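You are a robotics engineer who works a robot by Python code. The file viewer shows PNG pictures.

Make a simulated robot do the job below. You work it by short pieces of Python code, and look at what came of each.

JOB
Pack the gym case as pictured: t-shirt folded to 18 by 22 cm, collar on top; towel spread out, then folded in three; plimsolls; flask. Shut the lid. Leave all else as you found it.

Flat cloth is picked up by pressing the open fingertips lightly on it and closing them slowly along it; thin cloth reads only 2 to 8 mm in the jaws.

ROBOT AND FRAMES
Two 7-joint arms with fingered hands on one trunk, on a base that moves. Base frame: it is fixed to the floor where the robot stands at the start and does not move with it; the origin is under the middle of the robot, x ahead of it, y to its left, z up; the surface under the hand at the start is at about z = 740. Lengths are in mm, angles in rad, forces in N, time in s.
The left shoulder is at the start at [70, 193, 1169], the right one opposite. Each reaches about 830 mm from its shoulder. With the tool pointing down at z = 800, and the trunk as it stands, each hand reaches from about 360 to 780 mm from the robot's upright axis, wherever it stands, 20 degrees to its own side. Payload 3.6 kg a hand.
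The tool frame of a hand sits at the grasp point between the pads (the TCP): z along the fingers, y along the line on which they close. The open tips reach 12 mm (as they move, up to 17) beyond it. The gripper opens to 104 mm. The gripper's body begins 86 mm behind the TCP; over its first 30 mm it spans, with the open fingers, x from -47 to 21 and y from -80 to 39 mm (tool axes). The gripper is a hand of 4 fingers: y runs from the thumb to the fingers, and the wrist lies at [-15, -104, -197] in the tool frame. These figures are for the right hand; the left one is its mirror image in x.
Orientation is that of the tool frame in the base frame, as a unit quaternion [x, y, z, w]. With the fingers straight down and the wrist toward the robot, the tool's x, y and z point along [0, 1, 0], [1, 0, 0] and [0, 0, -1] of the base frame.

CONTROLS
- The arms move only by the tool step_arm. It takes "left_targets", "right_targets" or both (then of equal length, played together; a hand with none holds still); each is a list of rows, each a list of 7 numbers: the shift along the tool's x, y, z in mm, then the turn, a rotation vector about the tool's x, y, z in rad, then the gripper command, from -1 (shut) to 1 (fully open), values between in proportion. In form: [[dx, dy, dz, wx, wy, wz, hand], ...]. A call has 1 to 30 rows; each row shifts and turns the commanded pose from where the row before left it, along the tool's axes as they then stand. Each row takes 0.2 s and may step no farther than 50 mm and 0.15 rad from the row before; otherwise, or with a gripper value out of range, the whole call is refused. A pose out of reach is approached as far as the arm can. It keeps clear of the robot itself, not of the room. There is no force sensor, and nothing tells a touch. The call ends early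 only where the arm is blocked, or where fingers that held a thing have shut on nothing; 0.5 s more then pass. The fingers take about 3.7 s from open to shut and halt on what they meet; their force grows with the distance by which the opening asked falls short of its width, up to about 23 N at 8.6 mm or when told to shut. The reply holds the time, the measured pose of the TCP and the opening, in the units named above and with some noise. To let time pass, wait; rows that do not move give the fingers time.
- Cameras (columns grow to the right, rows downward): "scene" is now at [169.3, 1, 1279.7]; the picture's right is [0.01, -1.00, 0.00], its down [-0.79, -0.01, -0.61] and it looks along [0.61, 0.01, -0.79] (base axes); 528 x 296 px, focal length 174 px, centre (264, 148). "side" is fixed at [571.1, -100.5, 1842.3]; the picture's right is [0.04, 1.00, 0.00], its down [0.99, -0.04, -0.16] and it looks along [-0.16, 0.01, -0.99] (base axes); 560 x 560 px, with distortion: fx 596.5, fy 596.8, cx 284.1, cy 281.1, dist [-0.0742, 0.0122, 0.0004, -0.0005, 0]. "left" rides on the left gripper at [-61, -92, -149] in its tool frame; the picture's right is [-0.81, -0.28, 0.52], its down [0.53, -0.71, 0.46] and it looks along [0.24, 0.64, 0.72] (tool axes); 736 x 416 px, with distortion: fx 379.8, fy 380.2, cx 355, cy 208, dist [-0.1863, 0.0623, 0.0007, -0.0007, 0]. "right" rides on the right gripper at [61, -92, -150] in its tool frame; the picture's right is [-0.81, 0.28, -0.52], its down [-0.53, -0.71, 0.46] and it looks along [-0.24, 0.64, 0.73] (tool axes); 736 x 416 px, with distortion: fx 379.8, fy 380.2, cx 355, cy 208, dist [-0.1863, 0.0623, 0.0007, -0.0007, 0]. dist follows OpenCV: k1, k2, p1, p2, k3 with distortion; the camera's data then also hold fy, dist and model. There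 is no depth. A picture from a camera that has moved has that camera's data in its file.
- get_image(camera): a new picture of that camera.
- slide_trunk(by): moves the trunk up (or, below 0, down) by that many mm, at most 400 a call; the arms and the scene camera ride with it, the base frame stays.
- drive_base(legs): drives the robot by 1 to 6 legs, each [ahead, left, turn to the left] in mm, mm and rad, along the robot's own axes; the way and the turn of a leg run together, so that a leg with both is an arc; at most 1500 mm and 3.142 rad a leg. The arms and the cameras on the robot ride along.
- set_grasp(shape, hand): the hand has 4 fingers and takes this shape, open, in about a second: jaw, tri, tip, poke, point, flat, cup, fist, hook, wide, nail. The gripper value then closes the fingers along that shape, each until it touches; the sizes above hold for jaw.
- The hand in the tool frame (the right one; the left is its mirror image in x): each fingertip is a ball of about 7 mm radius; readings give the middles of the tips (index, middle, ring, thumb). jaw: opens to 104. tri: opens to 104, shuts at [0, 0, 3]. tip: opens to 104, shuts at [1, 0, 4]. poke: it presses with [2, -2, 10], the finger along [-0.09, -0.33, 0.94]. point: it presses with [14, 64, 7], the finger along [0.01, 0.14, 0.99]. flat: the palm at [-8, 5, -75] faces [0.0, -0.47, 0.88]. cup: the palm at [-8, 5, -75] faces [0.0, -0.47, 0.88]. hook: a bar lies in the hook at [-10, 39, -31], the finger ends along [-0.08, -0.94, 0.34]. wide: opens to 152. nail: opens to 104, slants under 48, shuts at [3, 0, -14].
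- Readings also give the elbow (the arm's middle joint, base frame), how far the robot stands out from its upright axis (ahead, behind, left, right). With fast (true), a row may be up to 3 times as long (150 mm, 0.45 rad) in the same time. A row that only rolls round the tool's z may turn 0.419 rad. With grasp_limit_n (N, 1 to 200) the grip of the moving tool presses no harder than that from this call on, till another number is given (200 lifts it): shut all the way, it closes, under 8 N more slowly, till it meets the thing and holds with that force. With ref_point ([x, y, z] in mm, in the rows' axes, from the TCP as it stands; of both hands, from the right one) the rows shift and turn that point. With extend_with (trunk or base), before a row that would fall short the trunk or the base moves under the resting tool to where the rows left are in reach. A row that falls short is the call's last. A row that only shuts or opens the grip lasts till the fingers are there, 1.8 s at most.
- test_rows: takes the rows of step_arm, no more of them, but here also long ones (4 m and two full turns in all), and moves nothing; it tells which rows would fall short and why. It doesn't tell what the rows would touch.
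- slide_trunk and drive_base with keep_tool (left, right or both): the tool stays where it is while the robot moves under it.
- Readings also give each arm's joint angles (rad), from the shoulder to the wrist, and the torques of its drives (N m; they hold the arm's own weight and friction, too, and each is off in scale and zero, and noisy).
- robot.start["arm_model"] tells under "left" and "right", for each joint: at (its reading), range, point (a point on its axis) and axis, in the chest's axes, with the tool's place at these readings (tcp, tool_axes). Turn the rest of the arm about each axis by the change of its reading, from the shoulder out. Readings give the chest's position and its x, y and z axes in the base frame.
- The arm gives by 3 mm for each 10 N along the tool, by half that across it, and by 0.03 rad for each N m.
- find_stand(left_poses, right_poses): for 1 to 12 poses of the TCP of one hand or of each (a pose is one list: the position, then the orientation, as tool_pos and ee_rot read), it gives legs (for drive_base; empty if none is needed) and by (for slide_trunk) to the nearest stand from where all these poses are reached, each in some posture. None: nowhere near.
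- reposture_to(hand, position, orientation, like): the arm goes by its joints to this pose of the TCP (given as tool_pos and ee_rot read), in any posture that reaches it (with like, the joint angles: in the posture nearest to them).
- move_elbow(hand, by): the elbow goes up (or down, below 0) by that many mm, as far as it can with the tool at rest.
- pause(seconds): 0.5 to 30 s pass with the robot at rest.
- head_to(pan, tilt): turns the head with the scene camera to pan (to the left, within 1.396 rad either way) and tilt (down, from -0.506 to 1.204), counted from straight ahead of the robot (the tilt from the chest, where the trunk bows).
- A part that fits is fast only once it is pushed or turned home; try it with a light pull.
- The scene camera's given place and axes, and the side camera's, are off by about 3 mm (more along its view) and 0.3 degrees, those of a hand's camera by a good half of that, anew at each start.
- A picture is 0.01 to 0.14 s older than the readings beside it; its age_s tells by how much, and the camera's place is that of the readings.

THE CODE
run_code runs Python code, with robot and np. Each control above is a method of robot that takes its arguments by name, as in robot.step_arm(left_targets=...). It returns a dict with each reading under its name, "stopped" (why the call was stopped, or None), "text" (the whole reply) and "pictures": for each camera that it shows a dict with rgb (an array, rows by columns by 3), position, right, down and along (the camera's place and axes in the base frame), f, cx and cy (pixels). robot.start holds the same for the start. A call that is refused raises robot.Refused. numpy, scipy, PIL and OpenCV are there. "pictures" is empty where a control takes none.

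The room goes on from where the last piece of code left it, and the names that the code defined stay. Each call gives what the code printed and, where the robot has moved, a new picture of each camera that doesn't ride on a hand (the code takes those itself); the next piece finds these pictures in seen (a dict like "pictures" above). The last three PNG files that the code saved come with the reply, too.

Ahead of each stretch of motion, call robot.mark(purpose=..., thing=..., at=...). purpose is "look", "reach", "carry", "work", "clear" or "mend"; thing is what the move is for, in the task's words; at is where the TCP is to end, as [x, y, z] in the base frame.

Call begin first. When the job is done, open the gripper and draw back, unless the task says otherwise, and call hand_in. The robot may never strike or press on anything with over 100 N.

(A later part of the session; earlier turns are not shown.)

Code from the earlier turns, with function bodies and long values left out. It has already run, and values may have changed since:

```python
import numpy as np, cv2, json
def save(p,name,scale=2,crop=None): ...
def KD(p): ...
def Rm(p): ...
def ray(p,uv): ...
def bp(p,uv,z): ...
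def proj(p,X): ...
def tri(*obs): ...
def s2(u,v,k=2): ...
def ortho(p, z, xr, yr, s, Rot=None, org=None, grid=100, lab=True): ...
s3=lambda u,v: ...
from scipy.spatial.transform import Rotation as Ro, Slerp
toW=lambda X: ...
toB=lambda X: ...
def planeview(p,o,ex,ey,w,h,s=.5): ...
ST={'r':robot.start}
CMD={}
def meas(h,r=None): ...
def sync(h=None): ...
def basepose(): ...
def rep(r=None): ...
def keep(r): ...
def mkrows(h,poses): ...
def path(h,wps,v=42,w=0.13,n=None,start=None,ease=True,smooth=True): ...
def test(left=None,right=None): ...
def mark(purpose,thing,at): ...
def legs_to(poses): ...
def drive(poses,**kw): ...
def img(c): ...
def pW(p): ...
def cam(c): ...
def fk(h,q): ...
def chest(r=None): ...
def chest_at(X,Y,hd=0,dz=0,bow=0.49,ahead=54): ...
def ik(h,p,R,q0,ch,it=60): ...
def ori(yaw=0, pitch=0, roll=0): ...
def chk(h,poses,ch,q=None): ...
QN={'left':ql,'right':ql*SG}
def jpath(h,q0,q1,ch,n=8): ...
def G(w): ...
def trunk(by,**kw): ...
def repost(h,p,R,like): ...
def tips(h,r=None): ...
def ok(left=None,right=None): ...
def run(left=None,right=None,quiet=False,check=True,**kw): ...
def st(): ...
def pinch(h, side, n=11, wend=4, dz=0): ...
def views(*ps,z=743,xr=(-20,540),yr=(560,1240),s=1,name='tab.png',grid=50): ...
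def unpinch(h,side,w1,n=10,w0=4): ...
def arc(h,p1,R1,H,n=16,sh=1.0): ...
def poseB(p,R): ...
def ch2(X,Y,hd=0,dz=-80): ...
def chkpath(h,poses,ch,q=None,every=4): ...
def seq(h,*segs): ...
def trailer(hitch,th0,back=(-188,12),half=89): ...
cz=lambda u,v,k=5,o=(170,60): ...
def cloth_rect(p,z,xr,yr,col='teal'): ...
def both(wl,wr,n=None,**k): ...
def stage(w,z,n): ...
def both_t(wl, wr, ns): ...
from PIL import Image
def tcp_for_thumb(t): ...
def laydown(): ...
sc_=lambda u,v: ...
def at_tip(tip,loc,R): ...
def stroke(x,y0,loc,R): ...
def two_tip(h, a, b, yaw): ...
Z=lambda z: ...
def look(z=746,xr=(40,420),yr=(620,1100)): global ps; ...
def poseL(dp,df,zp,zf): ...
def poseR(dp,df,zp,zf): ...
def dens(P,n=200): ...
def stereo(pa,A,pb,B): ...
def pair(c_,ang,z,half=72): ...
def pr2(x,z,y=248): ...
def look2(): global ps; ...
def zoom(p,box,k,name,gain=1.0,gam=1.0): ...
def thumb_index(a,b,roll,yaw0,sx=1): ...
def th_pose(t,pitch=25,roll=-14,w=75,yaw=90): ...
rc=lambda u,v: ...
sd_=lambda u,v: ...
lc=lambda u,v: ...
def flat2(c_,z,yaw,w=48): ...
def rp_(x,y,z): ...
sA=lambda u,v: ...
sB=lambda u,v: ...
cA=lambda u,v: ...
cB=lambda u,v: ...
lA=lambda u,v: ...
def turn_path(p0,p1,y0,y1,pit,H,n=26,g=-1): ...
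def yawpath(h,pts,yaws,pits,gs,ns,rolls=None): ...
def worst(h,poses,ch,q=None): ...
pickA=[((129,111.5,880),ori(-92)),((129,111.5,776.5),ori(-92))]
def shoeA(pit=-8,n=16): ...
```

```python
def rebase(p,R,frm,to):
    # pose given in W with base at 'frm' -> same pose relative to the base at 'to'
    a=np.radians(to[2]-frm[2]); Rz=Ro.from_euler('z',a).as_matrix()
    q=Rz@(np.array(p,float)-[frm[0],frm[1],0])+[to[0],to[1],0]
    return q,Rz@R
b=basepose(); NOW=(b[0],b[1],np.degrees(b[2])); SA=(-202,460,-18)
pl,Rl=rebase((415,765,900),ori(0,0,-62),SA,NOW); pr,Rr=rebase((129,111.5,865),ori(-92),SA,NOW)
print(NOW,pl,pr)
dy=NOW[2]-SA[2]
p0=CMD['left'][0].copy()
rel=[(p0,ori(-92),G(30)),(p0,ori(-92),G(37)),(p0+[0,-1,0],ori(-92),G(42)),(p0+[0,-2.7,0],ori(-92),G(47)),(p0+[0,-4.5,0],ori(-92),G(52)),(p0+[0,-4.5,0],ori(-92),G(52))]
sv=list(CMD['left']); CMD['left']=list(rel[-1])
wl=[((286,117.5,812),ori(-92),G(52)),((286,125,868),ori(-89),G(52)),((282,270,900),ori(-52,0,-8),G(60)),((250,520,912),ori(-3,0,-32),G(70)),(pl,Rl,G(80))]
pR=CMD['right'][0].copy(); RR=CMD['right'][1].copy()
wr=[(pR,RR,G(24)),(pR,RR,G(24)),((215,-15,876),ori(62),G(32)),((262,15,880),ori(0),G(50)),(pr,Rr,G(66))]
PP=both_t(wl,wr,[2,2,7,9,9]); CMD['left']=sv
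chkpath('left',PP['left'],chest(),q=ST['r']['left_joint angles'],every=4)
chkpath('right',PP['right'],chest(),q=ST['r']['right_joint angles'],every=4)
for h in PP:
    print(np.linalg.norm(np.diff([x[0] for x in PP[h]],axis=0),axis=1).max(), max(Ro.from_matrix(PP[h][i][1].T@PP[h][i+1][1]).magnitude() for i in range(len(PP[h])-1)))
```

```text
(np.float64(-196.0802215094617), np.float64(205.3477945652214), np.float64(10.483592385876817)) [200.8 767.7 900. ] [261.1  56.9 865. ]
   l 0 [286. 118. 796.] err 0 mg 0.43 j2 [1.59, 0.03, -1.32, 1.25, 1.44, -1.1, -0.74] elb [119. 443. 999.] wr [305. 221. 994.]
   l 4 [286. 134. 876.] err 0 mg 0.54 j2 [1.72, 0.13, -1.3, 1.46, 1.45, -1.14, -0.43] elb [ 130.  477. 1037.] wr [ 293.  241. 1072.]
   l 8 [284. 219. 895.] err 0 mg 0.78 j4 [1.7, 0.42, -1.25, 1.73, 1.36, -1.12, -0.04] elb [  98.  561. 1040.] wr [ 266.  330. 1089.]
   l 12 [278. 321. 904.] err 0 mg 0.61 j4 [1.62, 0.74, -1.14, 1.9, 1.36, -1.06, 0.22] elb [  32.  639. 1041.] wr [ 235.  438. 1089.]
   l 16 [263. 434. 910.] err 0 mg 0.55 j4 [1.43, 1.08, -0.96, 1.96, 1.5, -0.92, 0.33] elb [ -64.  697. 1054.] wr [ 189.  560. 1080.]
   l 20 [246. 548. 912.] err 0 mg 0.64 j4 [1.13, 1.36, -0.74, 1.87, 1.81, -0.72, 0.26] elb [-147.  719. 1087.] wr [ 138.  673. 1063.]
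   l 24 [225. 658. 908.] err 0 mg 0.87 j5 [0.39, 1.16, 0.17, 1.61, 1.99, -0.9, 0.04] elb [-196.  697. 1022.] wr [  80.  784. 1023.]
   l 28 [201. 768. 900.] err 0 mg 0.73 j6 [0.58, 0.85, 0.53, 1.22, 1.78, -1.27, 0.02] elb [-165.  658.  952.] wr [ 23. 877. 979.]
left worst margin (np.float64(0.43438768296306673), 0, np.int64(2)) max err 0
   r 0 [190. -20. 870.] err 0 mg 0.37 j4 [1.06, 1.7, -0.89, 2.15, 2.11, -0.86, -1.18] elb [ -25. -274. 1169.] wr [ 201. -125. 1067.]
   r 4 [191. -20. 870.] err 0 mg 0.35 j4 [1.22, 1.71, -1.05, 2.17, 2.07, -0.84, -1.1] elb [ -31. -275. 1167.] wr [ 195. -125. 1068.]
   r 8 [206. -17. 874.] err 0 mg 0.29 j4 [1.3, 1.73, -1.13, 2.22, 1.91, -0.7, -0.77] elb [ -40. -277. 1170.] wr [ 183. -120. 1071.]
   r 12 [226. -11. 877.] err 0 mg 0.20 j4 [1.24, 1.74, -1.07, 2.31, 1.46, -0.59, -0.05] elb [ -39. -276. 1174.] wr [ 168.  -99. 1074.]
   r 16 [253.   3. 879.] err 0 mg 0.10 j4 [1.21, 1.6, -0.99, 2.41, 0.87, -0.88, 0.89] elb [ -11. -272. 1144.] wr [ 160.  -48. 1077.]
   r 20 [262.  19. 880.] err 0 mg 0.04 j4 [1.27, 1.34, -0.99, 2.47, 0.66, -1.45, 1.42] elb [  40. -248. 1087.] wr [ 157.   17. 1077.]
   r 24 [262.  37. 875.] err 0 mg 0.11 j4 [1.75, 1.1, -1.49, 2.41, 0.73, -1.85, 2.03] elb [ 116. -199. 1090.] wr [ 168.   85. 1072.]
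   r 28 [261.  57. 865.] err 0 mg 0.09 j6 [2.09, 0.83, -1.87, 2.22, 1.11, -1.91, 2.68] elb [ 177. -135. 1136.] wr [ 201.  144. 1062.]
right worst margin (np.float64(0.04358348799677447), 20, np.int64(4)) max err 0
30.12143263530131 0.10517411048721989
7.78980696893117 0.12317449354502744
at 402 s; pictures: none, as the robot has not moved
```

```python
mark('clear','plimsoll',pl)
r=run(left=rel,quiet=True)
print(r['left_gripper_width'] if 'left_gripper_width' in r else '', tips('left').round(1))
pr,Rr=rebase((165,105,875),ori(-72),SA,NOW)
wr=[(pR,RR,G(24)),(pR,RR,G(24)),((225,-15,876),ori(62),G(32)),((292,10,878),ori(5),G(50)),(pr,Rr,G(66))]
PP=both_t(wl,wr,[2,2,6,8,8])
chkpath('right',PP['right'],chest(),q=ST['r']['right_joint angles'],every=0)
r=run(**PP)
ps={n:cam(n) for n in ('scene','left','right','side')}
zoom(ps['side'],(360,220,560,440),5,'a.png'); save(ps['right'],'wr.png',1.5)
```

```text
[[278.5  83.3 783.4]
 [295.7  82.3 784. ]
 [312.7  81.5 787.7]
 [287.4 148.8 785.1]]
right worst margin (np.float64(0.15866925771336238), 19, np.int64(4)) max err 0
t 410.3 stopped: None
left [200.8 768.2 899.9] cmd-meas [ 0.  -0.5  0.1] rot err 0.003 w 78.5 elbow [-199.7  710.2 1061. ]
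right [295.4  67.2 874.7] cmd-meas [0.4 1.2 0.3] rot err 0.004 w 64.1 elbow [ 149.2 -154.1 1058. ]
at 410 s; pictures: scene, side, a.png, wr.png
```

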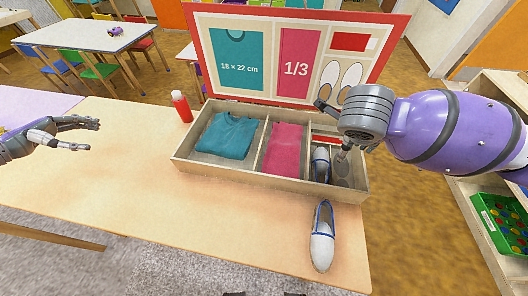

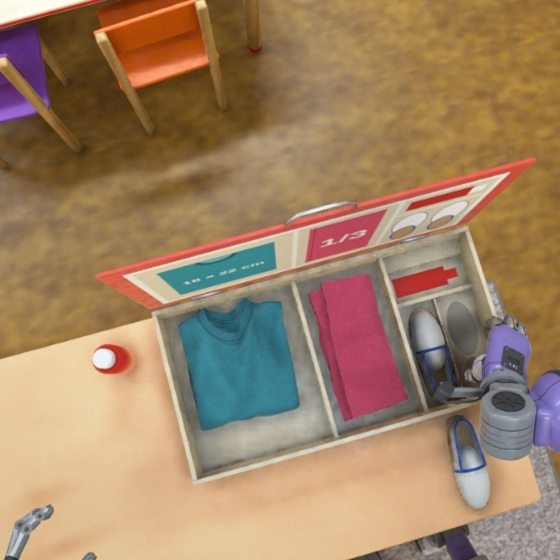

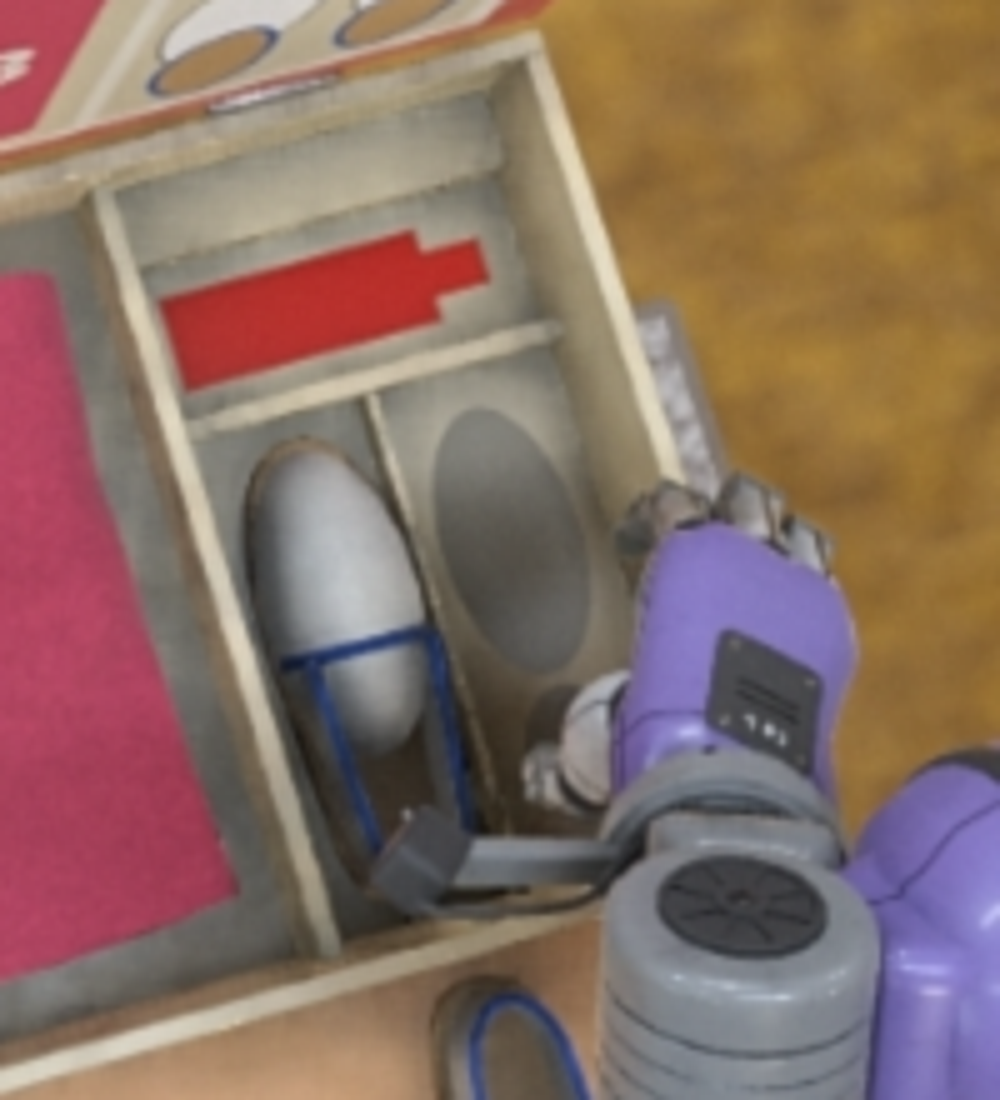

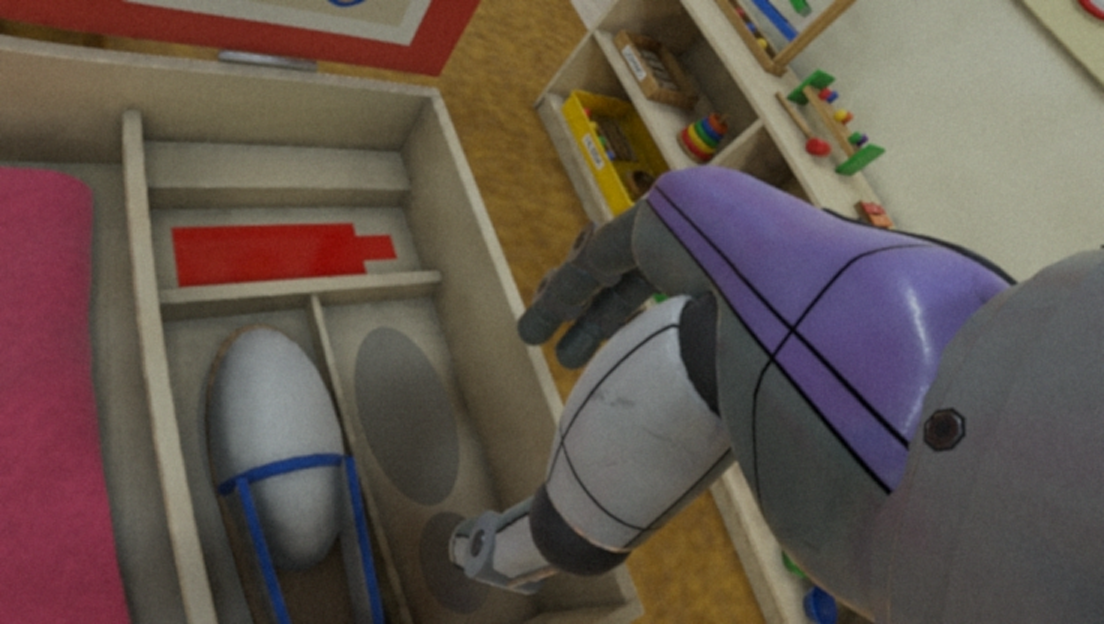

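```python
RS=ps['right']; S2=ps['side']; SC2=ps['scene']
mark('reach','plimsoll',(129,111.5,776.5))
r=drive([SA])
rep()
ps={n:cam(n) for n in ('scene','left','right','side')}
Image.fromarray(np.vstack([ps['left']['rgb'],ps['right']['rgb']])).resize((736*3//2,416*3)).save('wr.png')
a=ortho(RS,752,(210,520),(-10,190),.3,grid=20); b=ortho(RS,768,(210,520),(-10,190),.3,grid=20)
Image.fromarray(np.hstack([a,b])).save('a.png')
a=ortho(S2,746,(0,220),(50,170),.25,grid=20); b=ortho(SC2,746,(0,220),(50,170),.25,grid=20); c=ortho(ps['right'],746,(0,220),(50,170),.25,grid=20)
Image.fromarray(np.hstack([a,b,c])).save('b.png')
```

```text
base -201.9 468.1 -17.43 None
t 413.3 stopped: None
left [410.3 775.5 900.6] cmd-meas [0. 0. 0.] rot err 0.000 w 78.5 elbow [  28.8  912.5 1062. ]
right [166.4 111.5 874.7] cmd-meas [0. 0. 0.] rot err 0.000 w 64.1 elbow [ -66.6  -15.9 1058. ]
at 413 s; pictures: scene, side, wr.png, a.png, b.png
```

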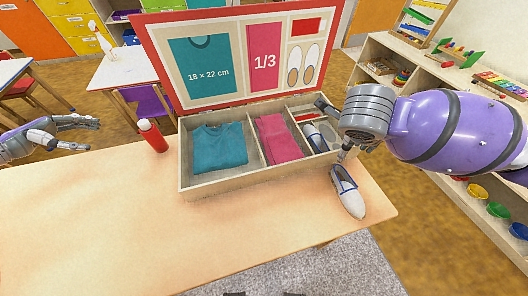

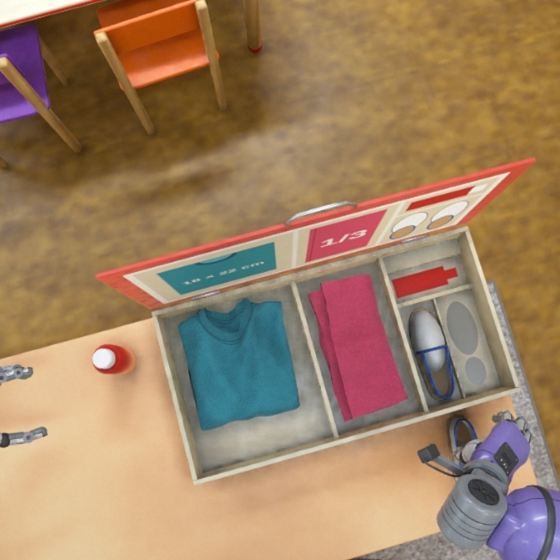

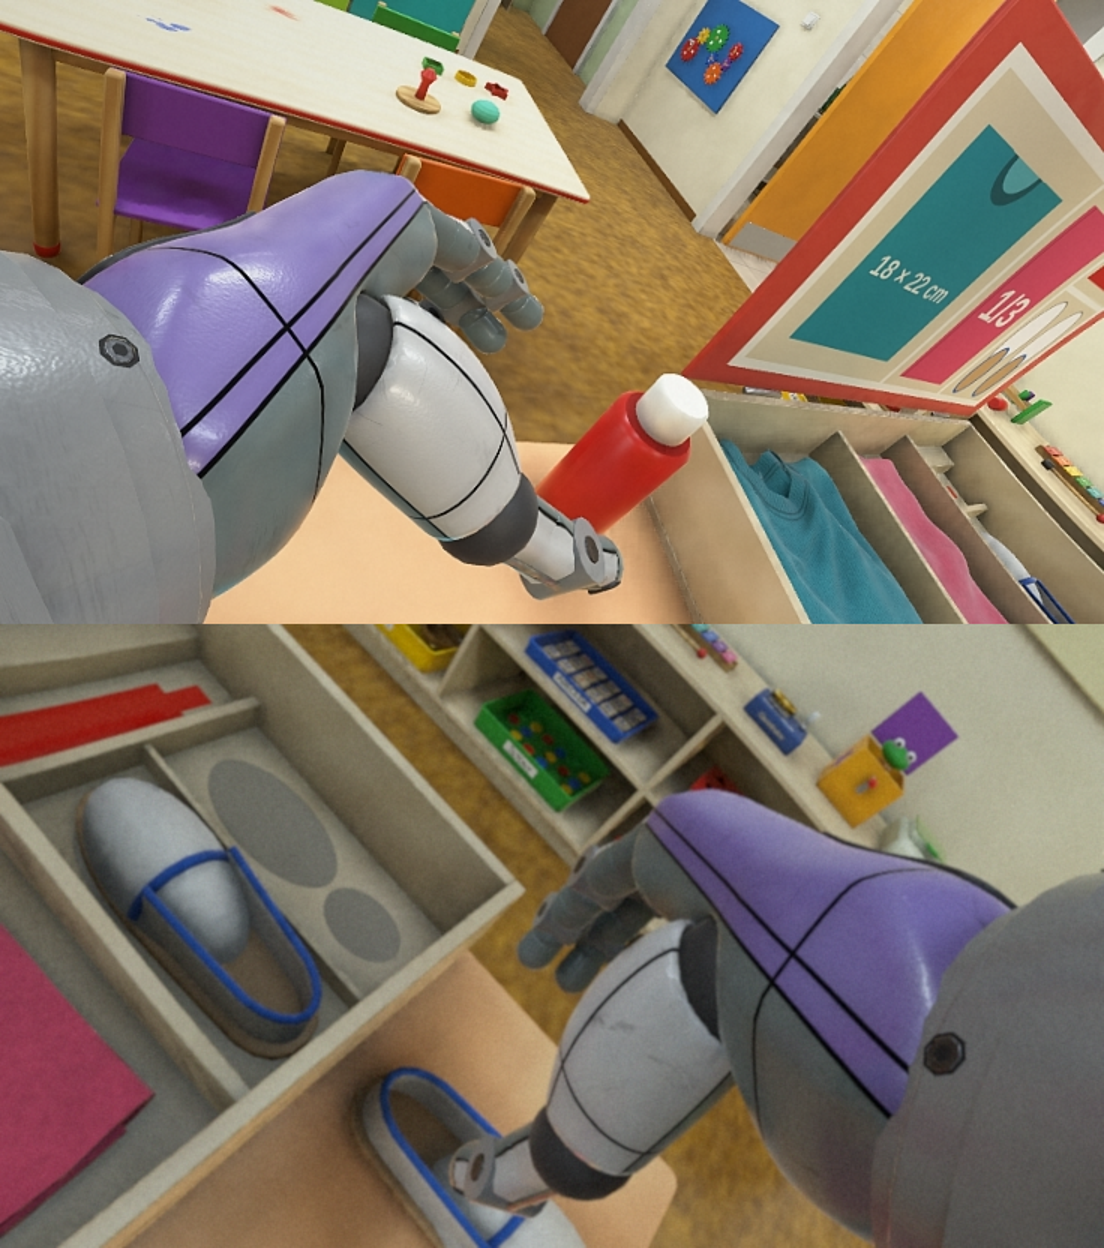

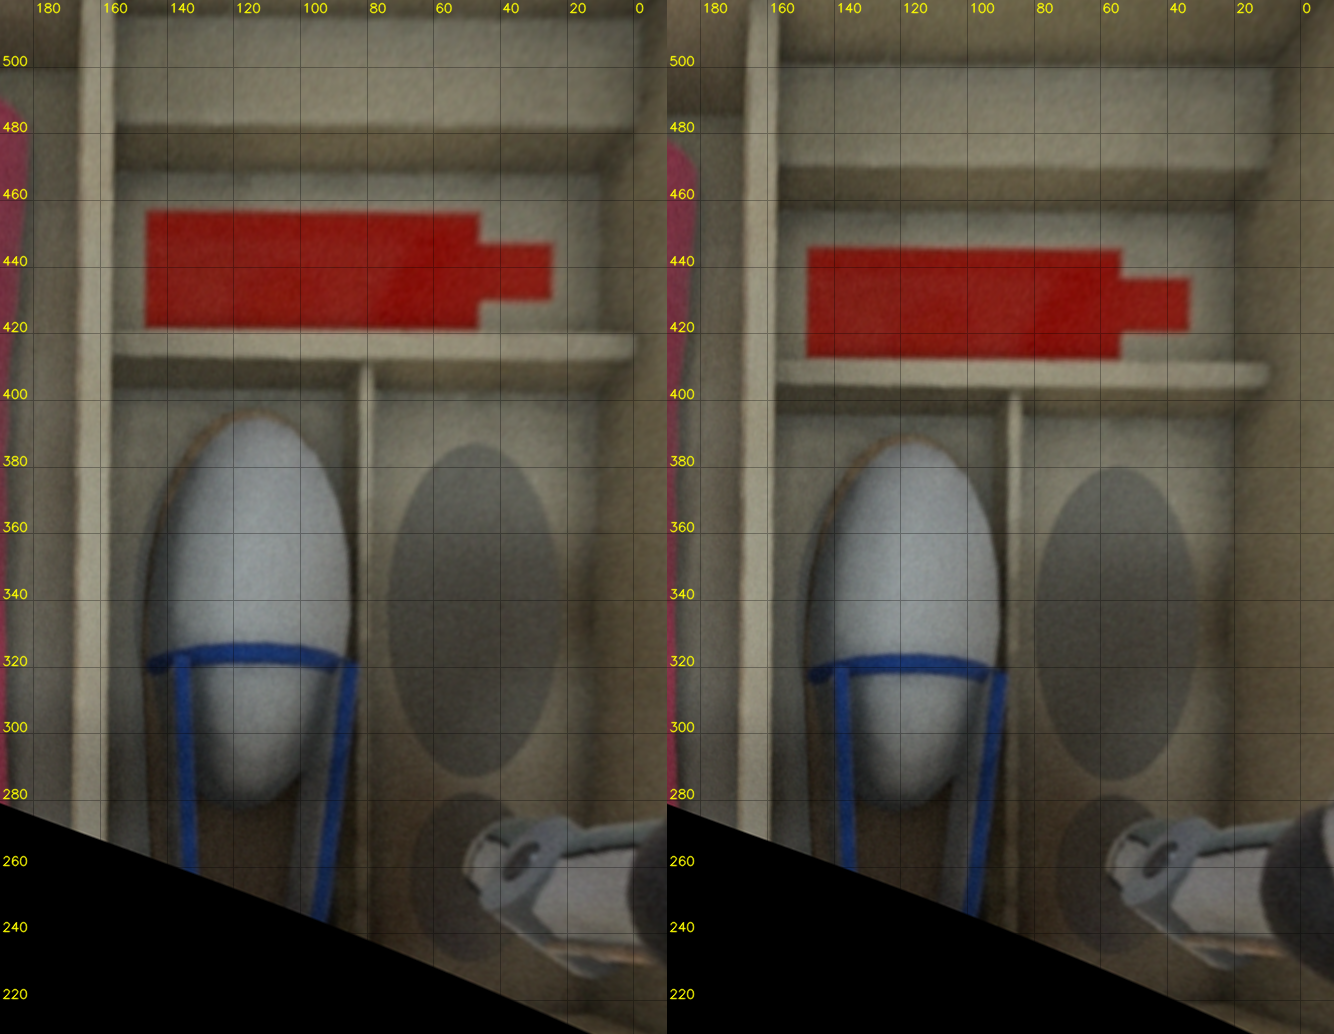

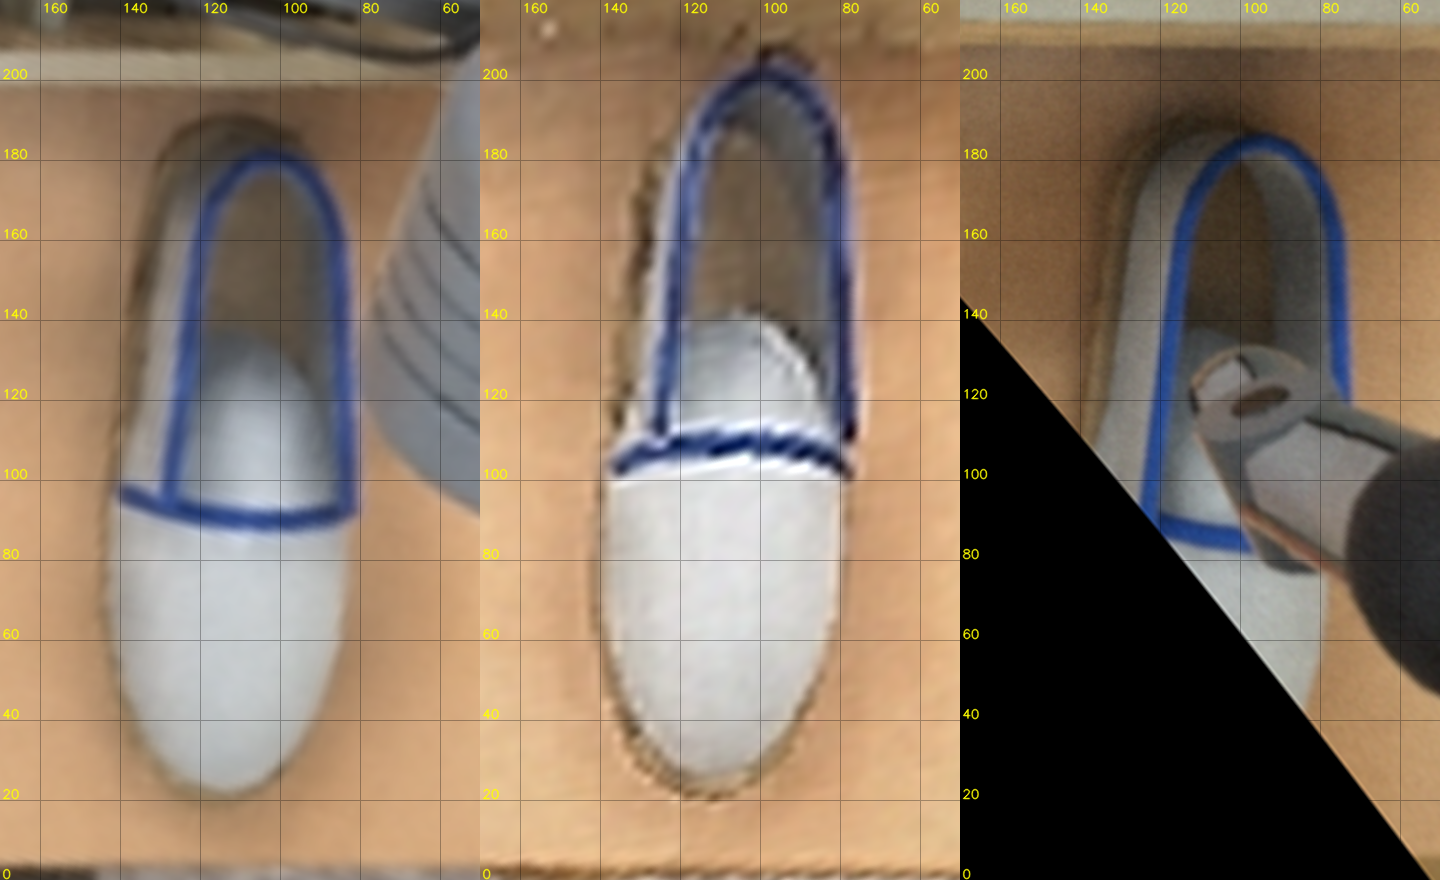

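```python
P=path('right',[((140,111.5,845),ori(-86,-4),G(66)),((129,111.5,803),ori(-92,-6),G(66))],v=20,w=.08)
P2=path('right',[((129,111.5,774.5),ori(-92,-6),G(66))],v=12,start=P[-1])
chkpath('right',P+P2,chest(),q=ST['r']['right_joint angles'],every=3)
assert ok(right=P+P2)
r=run(right=P); st()
ps={n:cam(n) for n in ('scene','left','right','side')}
save(ps['right'],'wr.png',2)
a=ortho(ps['right'],779,(40,220),(50,170),.2,grid=20); b=ortho(ps['scene'],779,(40,220),(50,170),.2,grid=20)
Image.fromarray(np.hstack([a,b])).save('b.png')
```

```text
r 0 [162. 112. 873.] err 0 mg 0.17 j6 [2.03, 0.9, -1.76, 2.22, 0.92, -1.83, 2.29] elb [ -53.  -22. 1125.] wr [ 118.  206. 1071.]
   r 3 [141. 112. 847.] err 0 mg 0.16 j6 [1.97, 0.91, -1.77, 2.19, 0.99, -1.84, 2.48] elb [ -56.  -22. 1112.] wr [ 119.  201. 1050.]
   r 6 [129. 112. 803.] err 0 mg 0.17 j6 [1.79, 0.91, -1.69, 2.14, 0.92, -1.83, 2.56] elb [ -65.  -20. 1076.] wr [ 117.  195. 1010.]
   r 9 [129. 112. 780.] err 0 mg 0.18 j6 [1.67, 0.9, -1.62, 2.1, 0.84, -1.83, 2.54] elb [ -70.  -16. 1053.] wr [117. 195. 987.]
   r 10 [129. 112. 774.] err 0 mg 0.18 j6 [1.64, 0.9, -1.6, 2.09, 0.82, -1.83, 2.53] elb [ -72.  -14. 1048.] wr [117. 195. 982.]
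right worst margin (np.float64(0.1624031427710595), 3, np.int64(6)) max err 0
t 415.1 stopped: None
left [410.3 776.  900.3] cmd-meas [-0.  -0.5  0.3] rot err 0.000 w 78.5 elbow [  28.8  912.5 1062. ]
right [128.9 112.2 803. ] cmd-meas [ 0.1 -0.7  0. ] rot err 0.001 w 64.1 elbow [ -73.1  -17.4 1057. ]
left tips [[-5.8, 47.0, 3.9], [10.8, 46.5, 2.9], [27.1, 47.4, -0.4], [-0.1, -47.7, 3.6]] 
  W [[457.3, 770.4, 903.8], [456.8, 779.1, 889.7], [457.6, 789.7, 876.8], [362.6, 772.2, 898.4]] tau [5.84, 13.79, 7.79, 0.72, 0.35, -0.04, 0.01]
right tips [[6.0, 39.9, 2.9], [-10.9, 40.4, 3.1], [-27.8, 40.8, 0.4], [0.2, -40.5, 3.6]] 
  W [[133.5, 72.7, 796.0], [116.6, 72.8, 795.7], [99.7, 72.7, 798.3], [130.5, 152.8, 803.6]] tau [11.16, 2.51, 4.92, 2.08, -0.38, -0.6, 0.05]
at 415 s; pictures: scene, side, wr.png, b.png
```

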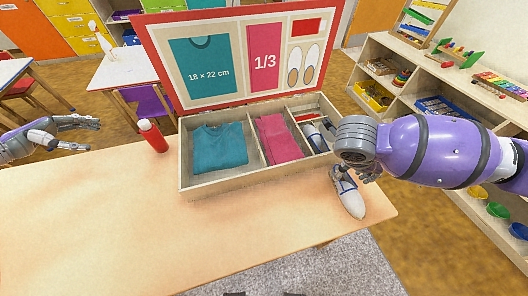

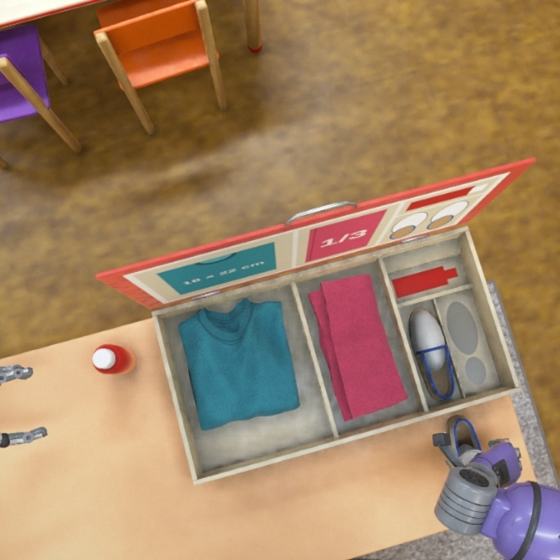

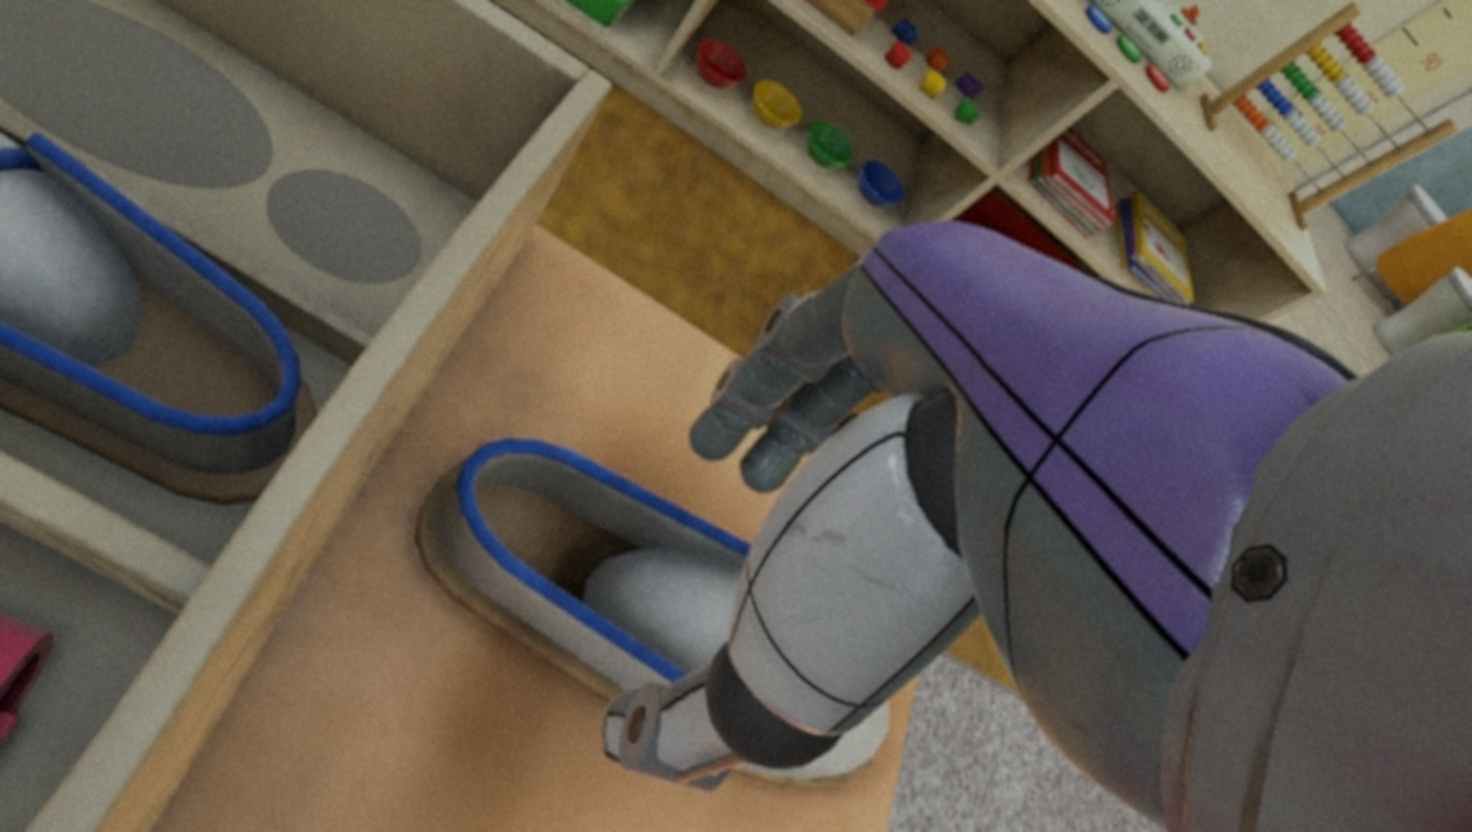

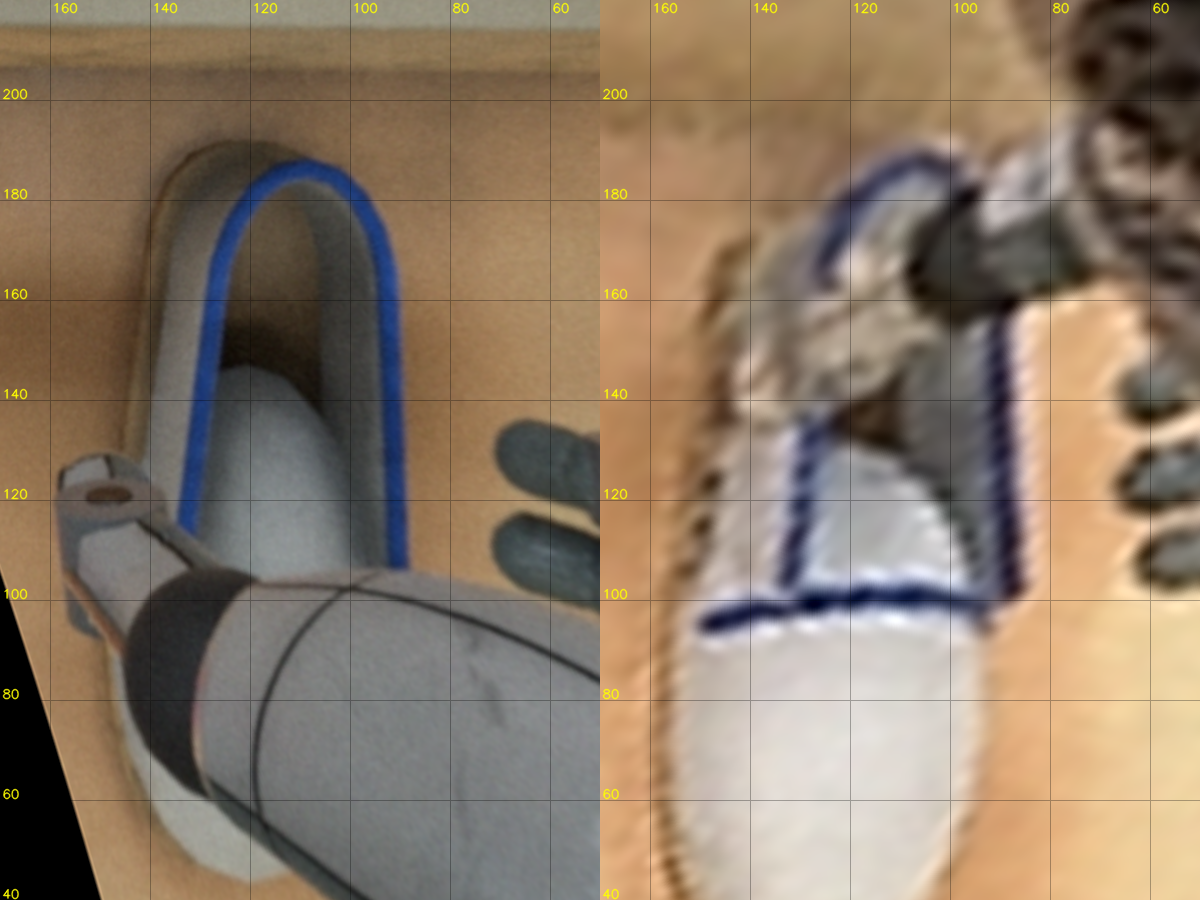

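```python
pg=np.array((129,111,774.5)); Rg=ori(-92,-6)
P=path('right',[(pg,Rg,G(60))],n=4)
P+=[(pg,Rg,G(22))]
r=run(right=P); st()
ps={n:cam(n) for n in ('scene','left','right','side')}
save(ps['right'],'wr.png',2); GA0=ps['right']
```

```text
t 417.4 stopped: None
left [410.4 776.  900.4] cmd-meas [-0.1 -0.6  0.2] rot err 0.000 w 78.5 elbow [  29.8  912.3 1062. ]
right [128.5 111.7 774.9] cmd-meas [ 0.5 -0.7 -0.4] rot err 0.003 w 36.7 elbow [ -74.1  -13.1 1044. ]
left tips [[-5.8, 47.0, 3.9], [10.8, 46.5, 2.9], [27.1, 47.4, -0.4], [-0.1, -47.7, 3.6]] 
  W [[457.5, 770.4, 903.9], [456.9, 779.1, 889.8], [457.8, 789.7, 876.9], [362.8, 772.2, 898.5]] tau [5.58, 13.2, 7.56, 0.32, 0.34, -0.06, -0.08]
right tips [[5.5, 25.9, 3.8], [-11.4, 27.2, 4.7], [-28.0, 21.6, -0.3], [0.8, -26.6, 2.9]] 
  W [[133.2, 86.1, 768.5], [116.3, 85.5, 767.4], [99.8, 91.1, 773.0], [130.2, 138.4, 774.7]] tau [11.4, 3.03, 4.83, 2.15, -0.26, -0.39, -0.06]
at 417 s; pictures: scene, side, wr.png
```

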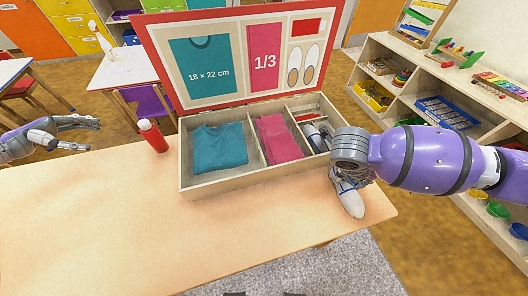

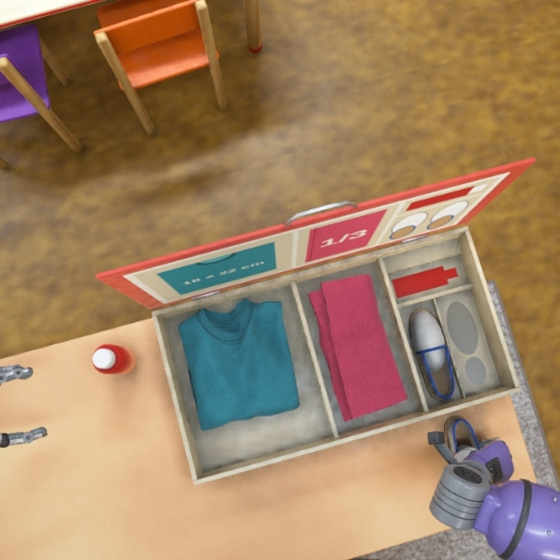

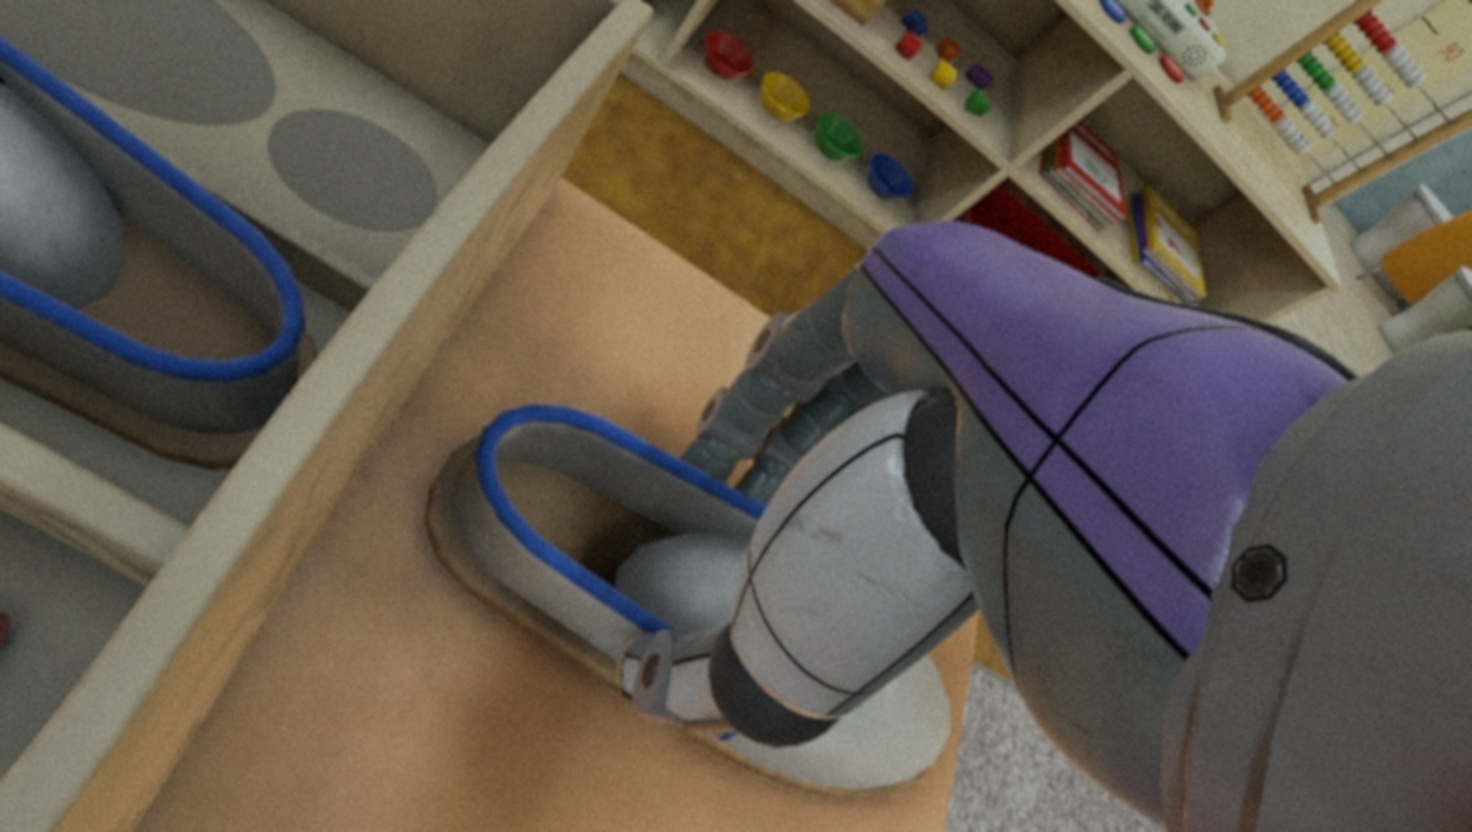

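```python
g=G(22)
pts=[(129,111,812),(136,108,860),(185,92,878),(250,70,882),(283,55,876),(286,50,860)]
yaws=[-92,-88,-62,0,68,90]
PA=yawpath('right',pts,yaws,[-6]*6,[g]*6,[2,3,5,9,10,4])
chkpath('right',PA+[((286,49,785),ori(90,-6),g)],chest(),q=ST['r']['right_joint angles'],every=3)
print(ok(right=PA[:30]), ok(right=PA+[(np.array((286,49,785.)),ori(90,-6),g)]))
```

```text
r 0 [129. 111. 794.] err 0 mg 0.17 j6 [1.71, 0.91, -1.64, 2.12, 0.88, -1.84, 2.54] elb [ -69.  -18. 1064.] wr [ 117.  195. 1001.]
   r 3 [133. 109. 849.] err 0 mg 0.16 j6 [1.95, 0.94, -1.73, 2.2, 1.03, -1.84, 2.52] elb [ -66.  -26. 1111.] wr [ 117.  193. 1056.]
   r 6 [152. 103. 870.] err 0 mg 0.23 j6 [2.01, 0.98, -1.72, 2.2, 1.0, -1.78, 2.27] elb [ -73.  -30. 1125.] wr [ 119.  181. 1077.]
   r 9 [185.  92. 878.] err 0 mg 0.35 j6 [1.96, 1.0, -1.62, 2.13, 0.91, -1.66, 1.91] elb [ -82.  -33. 1118.] wr [ 133.  158. 1085.]
   r 12 [210.  84. 880.] err 0 mg 0.44 j4 [1.85, 1.05, -1.48, 2.07, 0.87, -1.46, 1.47] elb [-100.  -37. 1105.] wr [ 138.  128. 1087.]
   r 15 [233.  76. 882.] err 0 mg 0.55 j4 [1.76, 1.07, -1.34, 1.96, 0.95, -1.25, 1.0] elb [-109.  -38. 1094.] wr [ 150.   92. 1089.]
   r 18 [250.  70. 882.] err 0 mg 0.69 j4 [1.69, 1.06, -1.24, 1.82, 1.15, -1.11, 0.47] elb [-108.  -36. 1085.] wr [ 167.   55. 1089.]
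   r 21 [263.  65. 881.] err 0 mg 0.87 j4 [1.66, 1.0, -1.15, 1.64, 1.39, -1.1, -0.09] elb [ -94.  -30. 1076.] wr [ 190.   22. 1089.]
   r 24 [274.  60. 880.] err 0 mg 0.79 j6 [1.66, 0.9, -1.08, 1.43, 1.59, -1.22, -0.61] elb [ -68.  -18. 1067.] wr [ 221.   -5. 1087.]
   r 27 [282.  56. 877.] err 0 mg 0.61 j6 [1.71, 0.78, -1.08, 1.19, 1.71, -1.39, -1.08] elb [ -33.   -0. 1068.] wr [ 255.  -24. 1084.]
   r 30 [285.  52. 870.] err 0 mg 0.46 j6 [1.78, 0.67, -1.16, 0.95, 1.79, -1.54, -1.46] elb [  -1.   19. 1077.] wr [ 284.  -32. 1077.]
   r 33 [286  49 785] err 0 mg 0.45 j6 [1.72, 0.48, -1.18, 0.58, 1.74, -1.56, -1.87] elb [  34.   62. 1049.] wr [301. -34. 992.]
right worst margin (np.float64(0.15550581072001535), 1, np.int64(6)) max err 0
True True
at 417 s; pictures: scene, side
```

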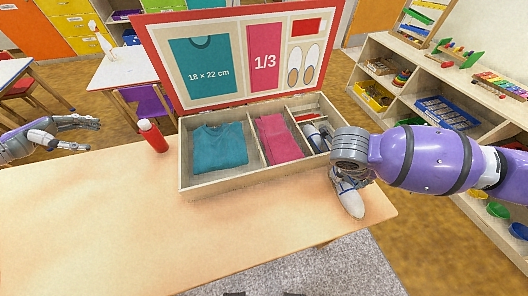

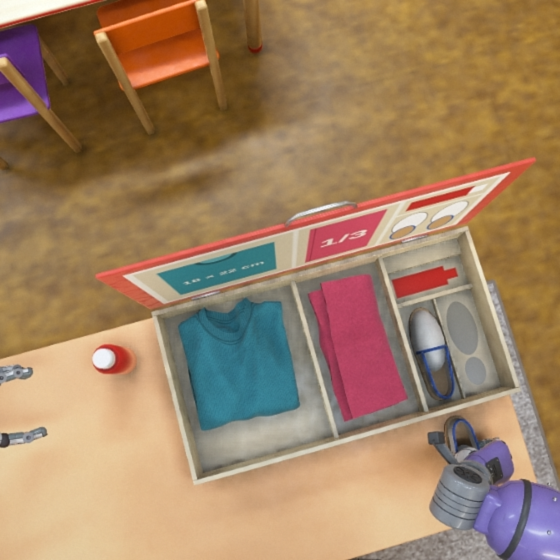

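```python
mark('carry','plimsoll',(286,49,785))
PA=yawpath('right',pts,yaws,[-6]*6,[g]*6,[2,3,4,8,9,4])
print(len(PA), max(Ro.from_matrix(PA[i][1].T@PA[i+1][1]).magnitude() for i in range(len(PA)-1)))
r=run(right=PA); st()
ps={n:cam(n) for n in ('scene','left','right','side')}
save(ps['right'],'wr.png',2)
L=ps['right']
a=ortho(L,831,(190,430),(-20,130),.25,grid=20)
b=ortho(L,816,(190,430),(-20,130),.25,grid=20)
c=ortho(ps['side'],831,(190,430),(-20,130),.25,grid=20)
Image.fromarray(np.hstack([a,b,c])).save('a.png')
zoom(ps['scene'],(270,70,400,200),7,'b.png')
```

```text
30 0.13526301702956067
t 424.1 stopped: None
left [410.3 776.  900.4] cmd-meas [-0.  -0.5  0.2] rot err 0.000 w 78.5 elbow [  28.8  912.5 1061. ]
right [286.3  51.1 860.9] cmd-meas [-0.3 -1.1 -0.9] rot err 0.004 w 35.6 elbow [  20.1   32.2 1092.9]
left tips [[-5.8, 47.0, 3.9], [10.8, 46.5, 2.9], [27.1, 47.4, -0.4], [-0.1, -47.7, 3.6]] 
  W [[457.3, 770.4, 903.9], [456.8, 779.1, 889.8], [457.6, 789.7, 876.9], [362.6, 772.2, 898.5]] tau [6.32, 13.35, 7.94, 0.25, 0.34, -0.05, -0.1]
right tips [[5.5, 25.9, 3.8], [-11.4, 27.2, 4.7], [-28.3, 21.3, 0.0], [0.8, -26.6, 2.9]] 
  W [[280.9, 76.4, 854.4], [297.8, 77.6, 853.5], [314.7, 72.2, 858.8], [285.5, 24.3, 860.8]] tau [17.65, 2.28, 4.61, 0.47, 0.59, -0.06, 0.02]
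at 424 s; pictures: scene, side, wr.png, a.png, b.png
```

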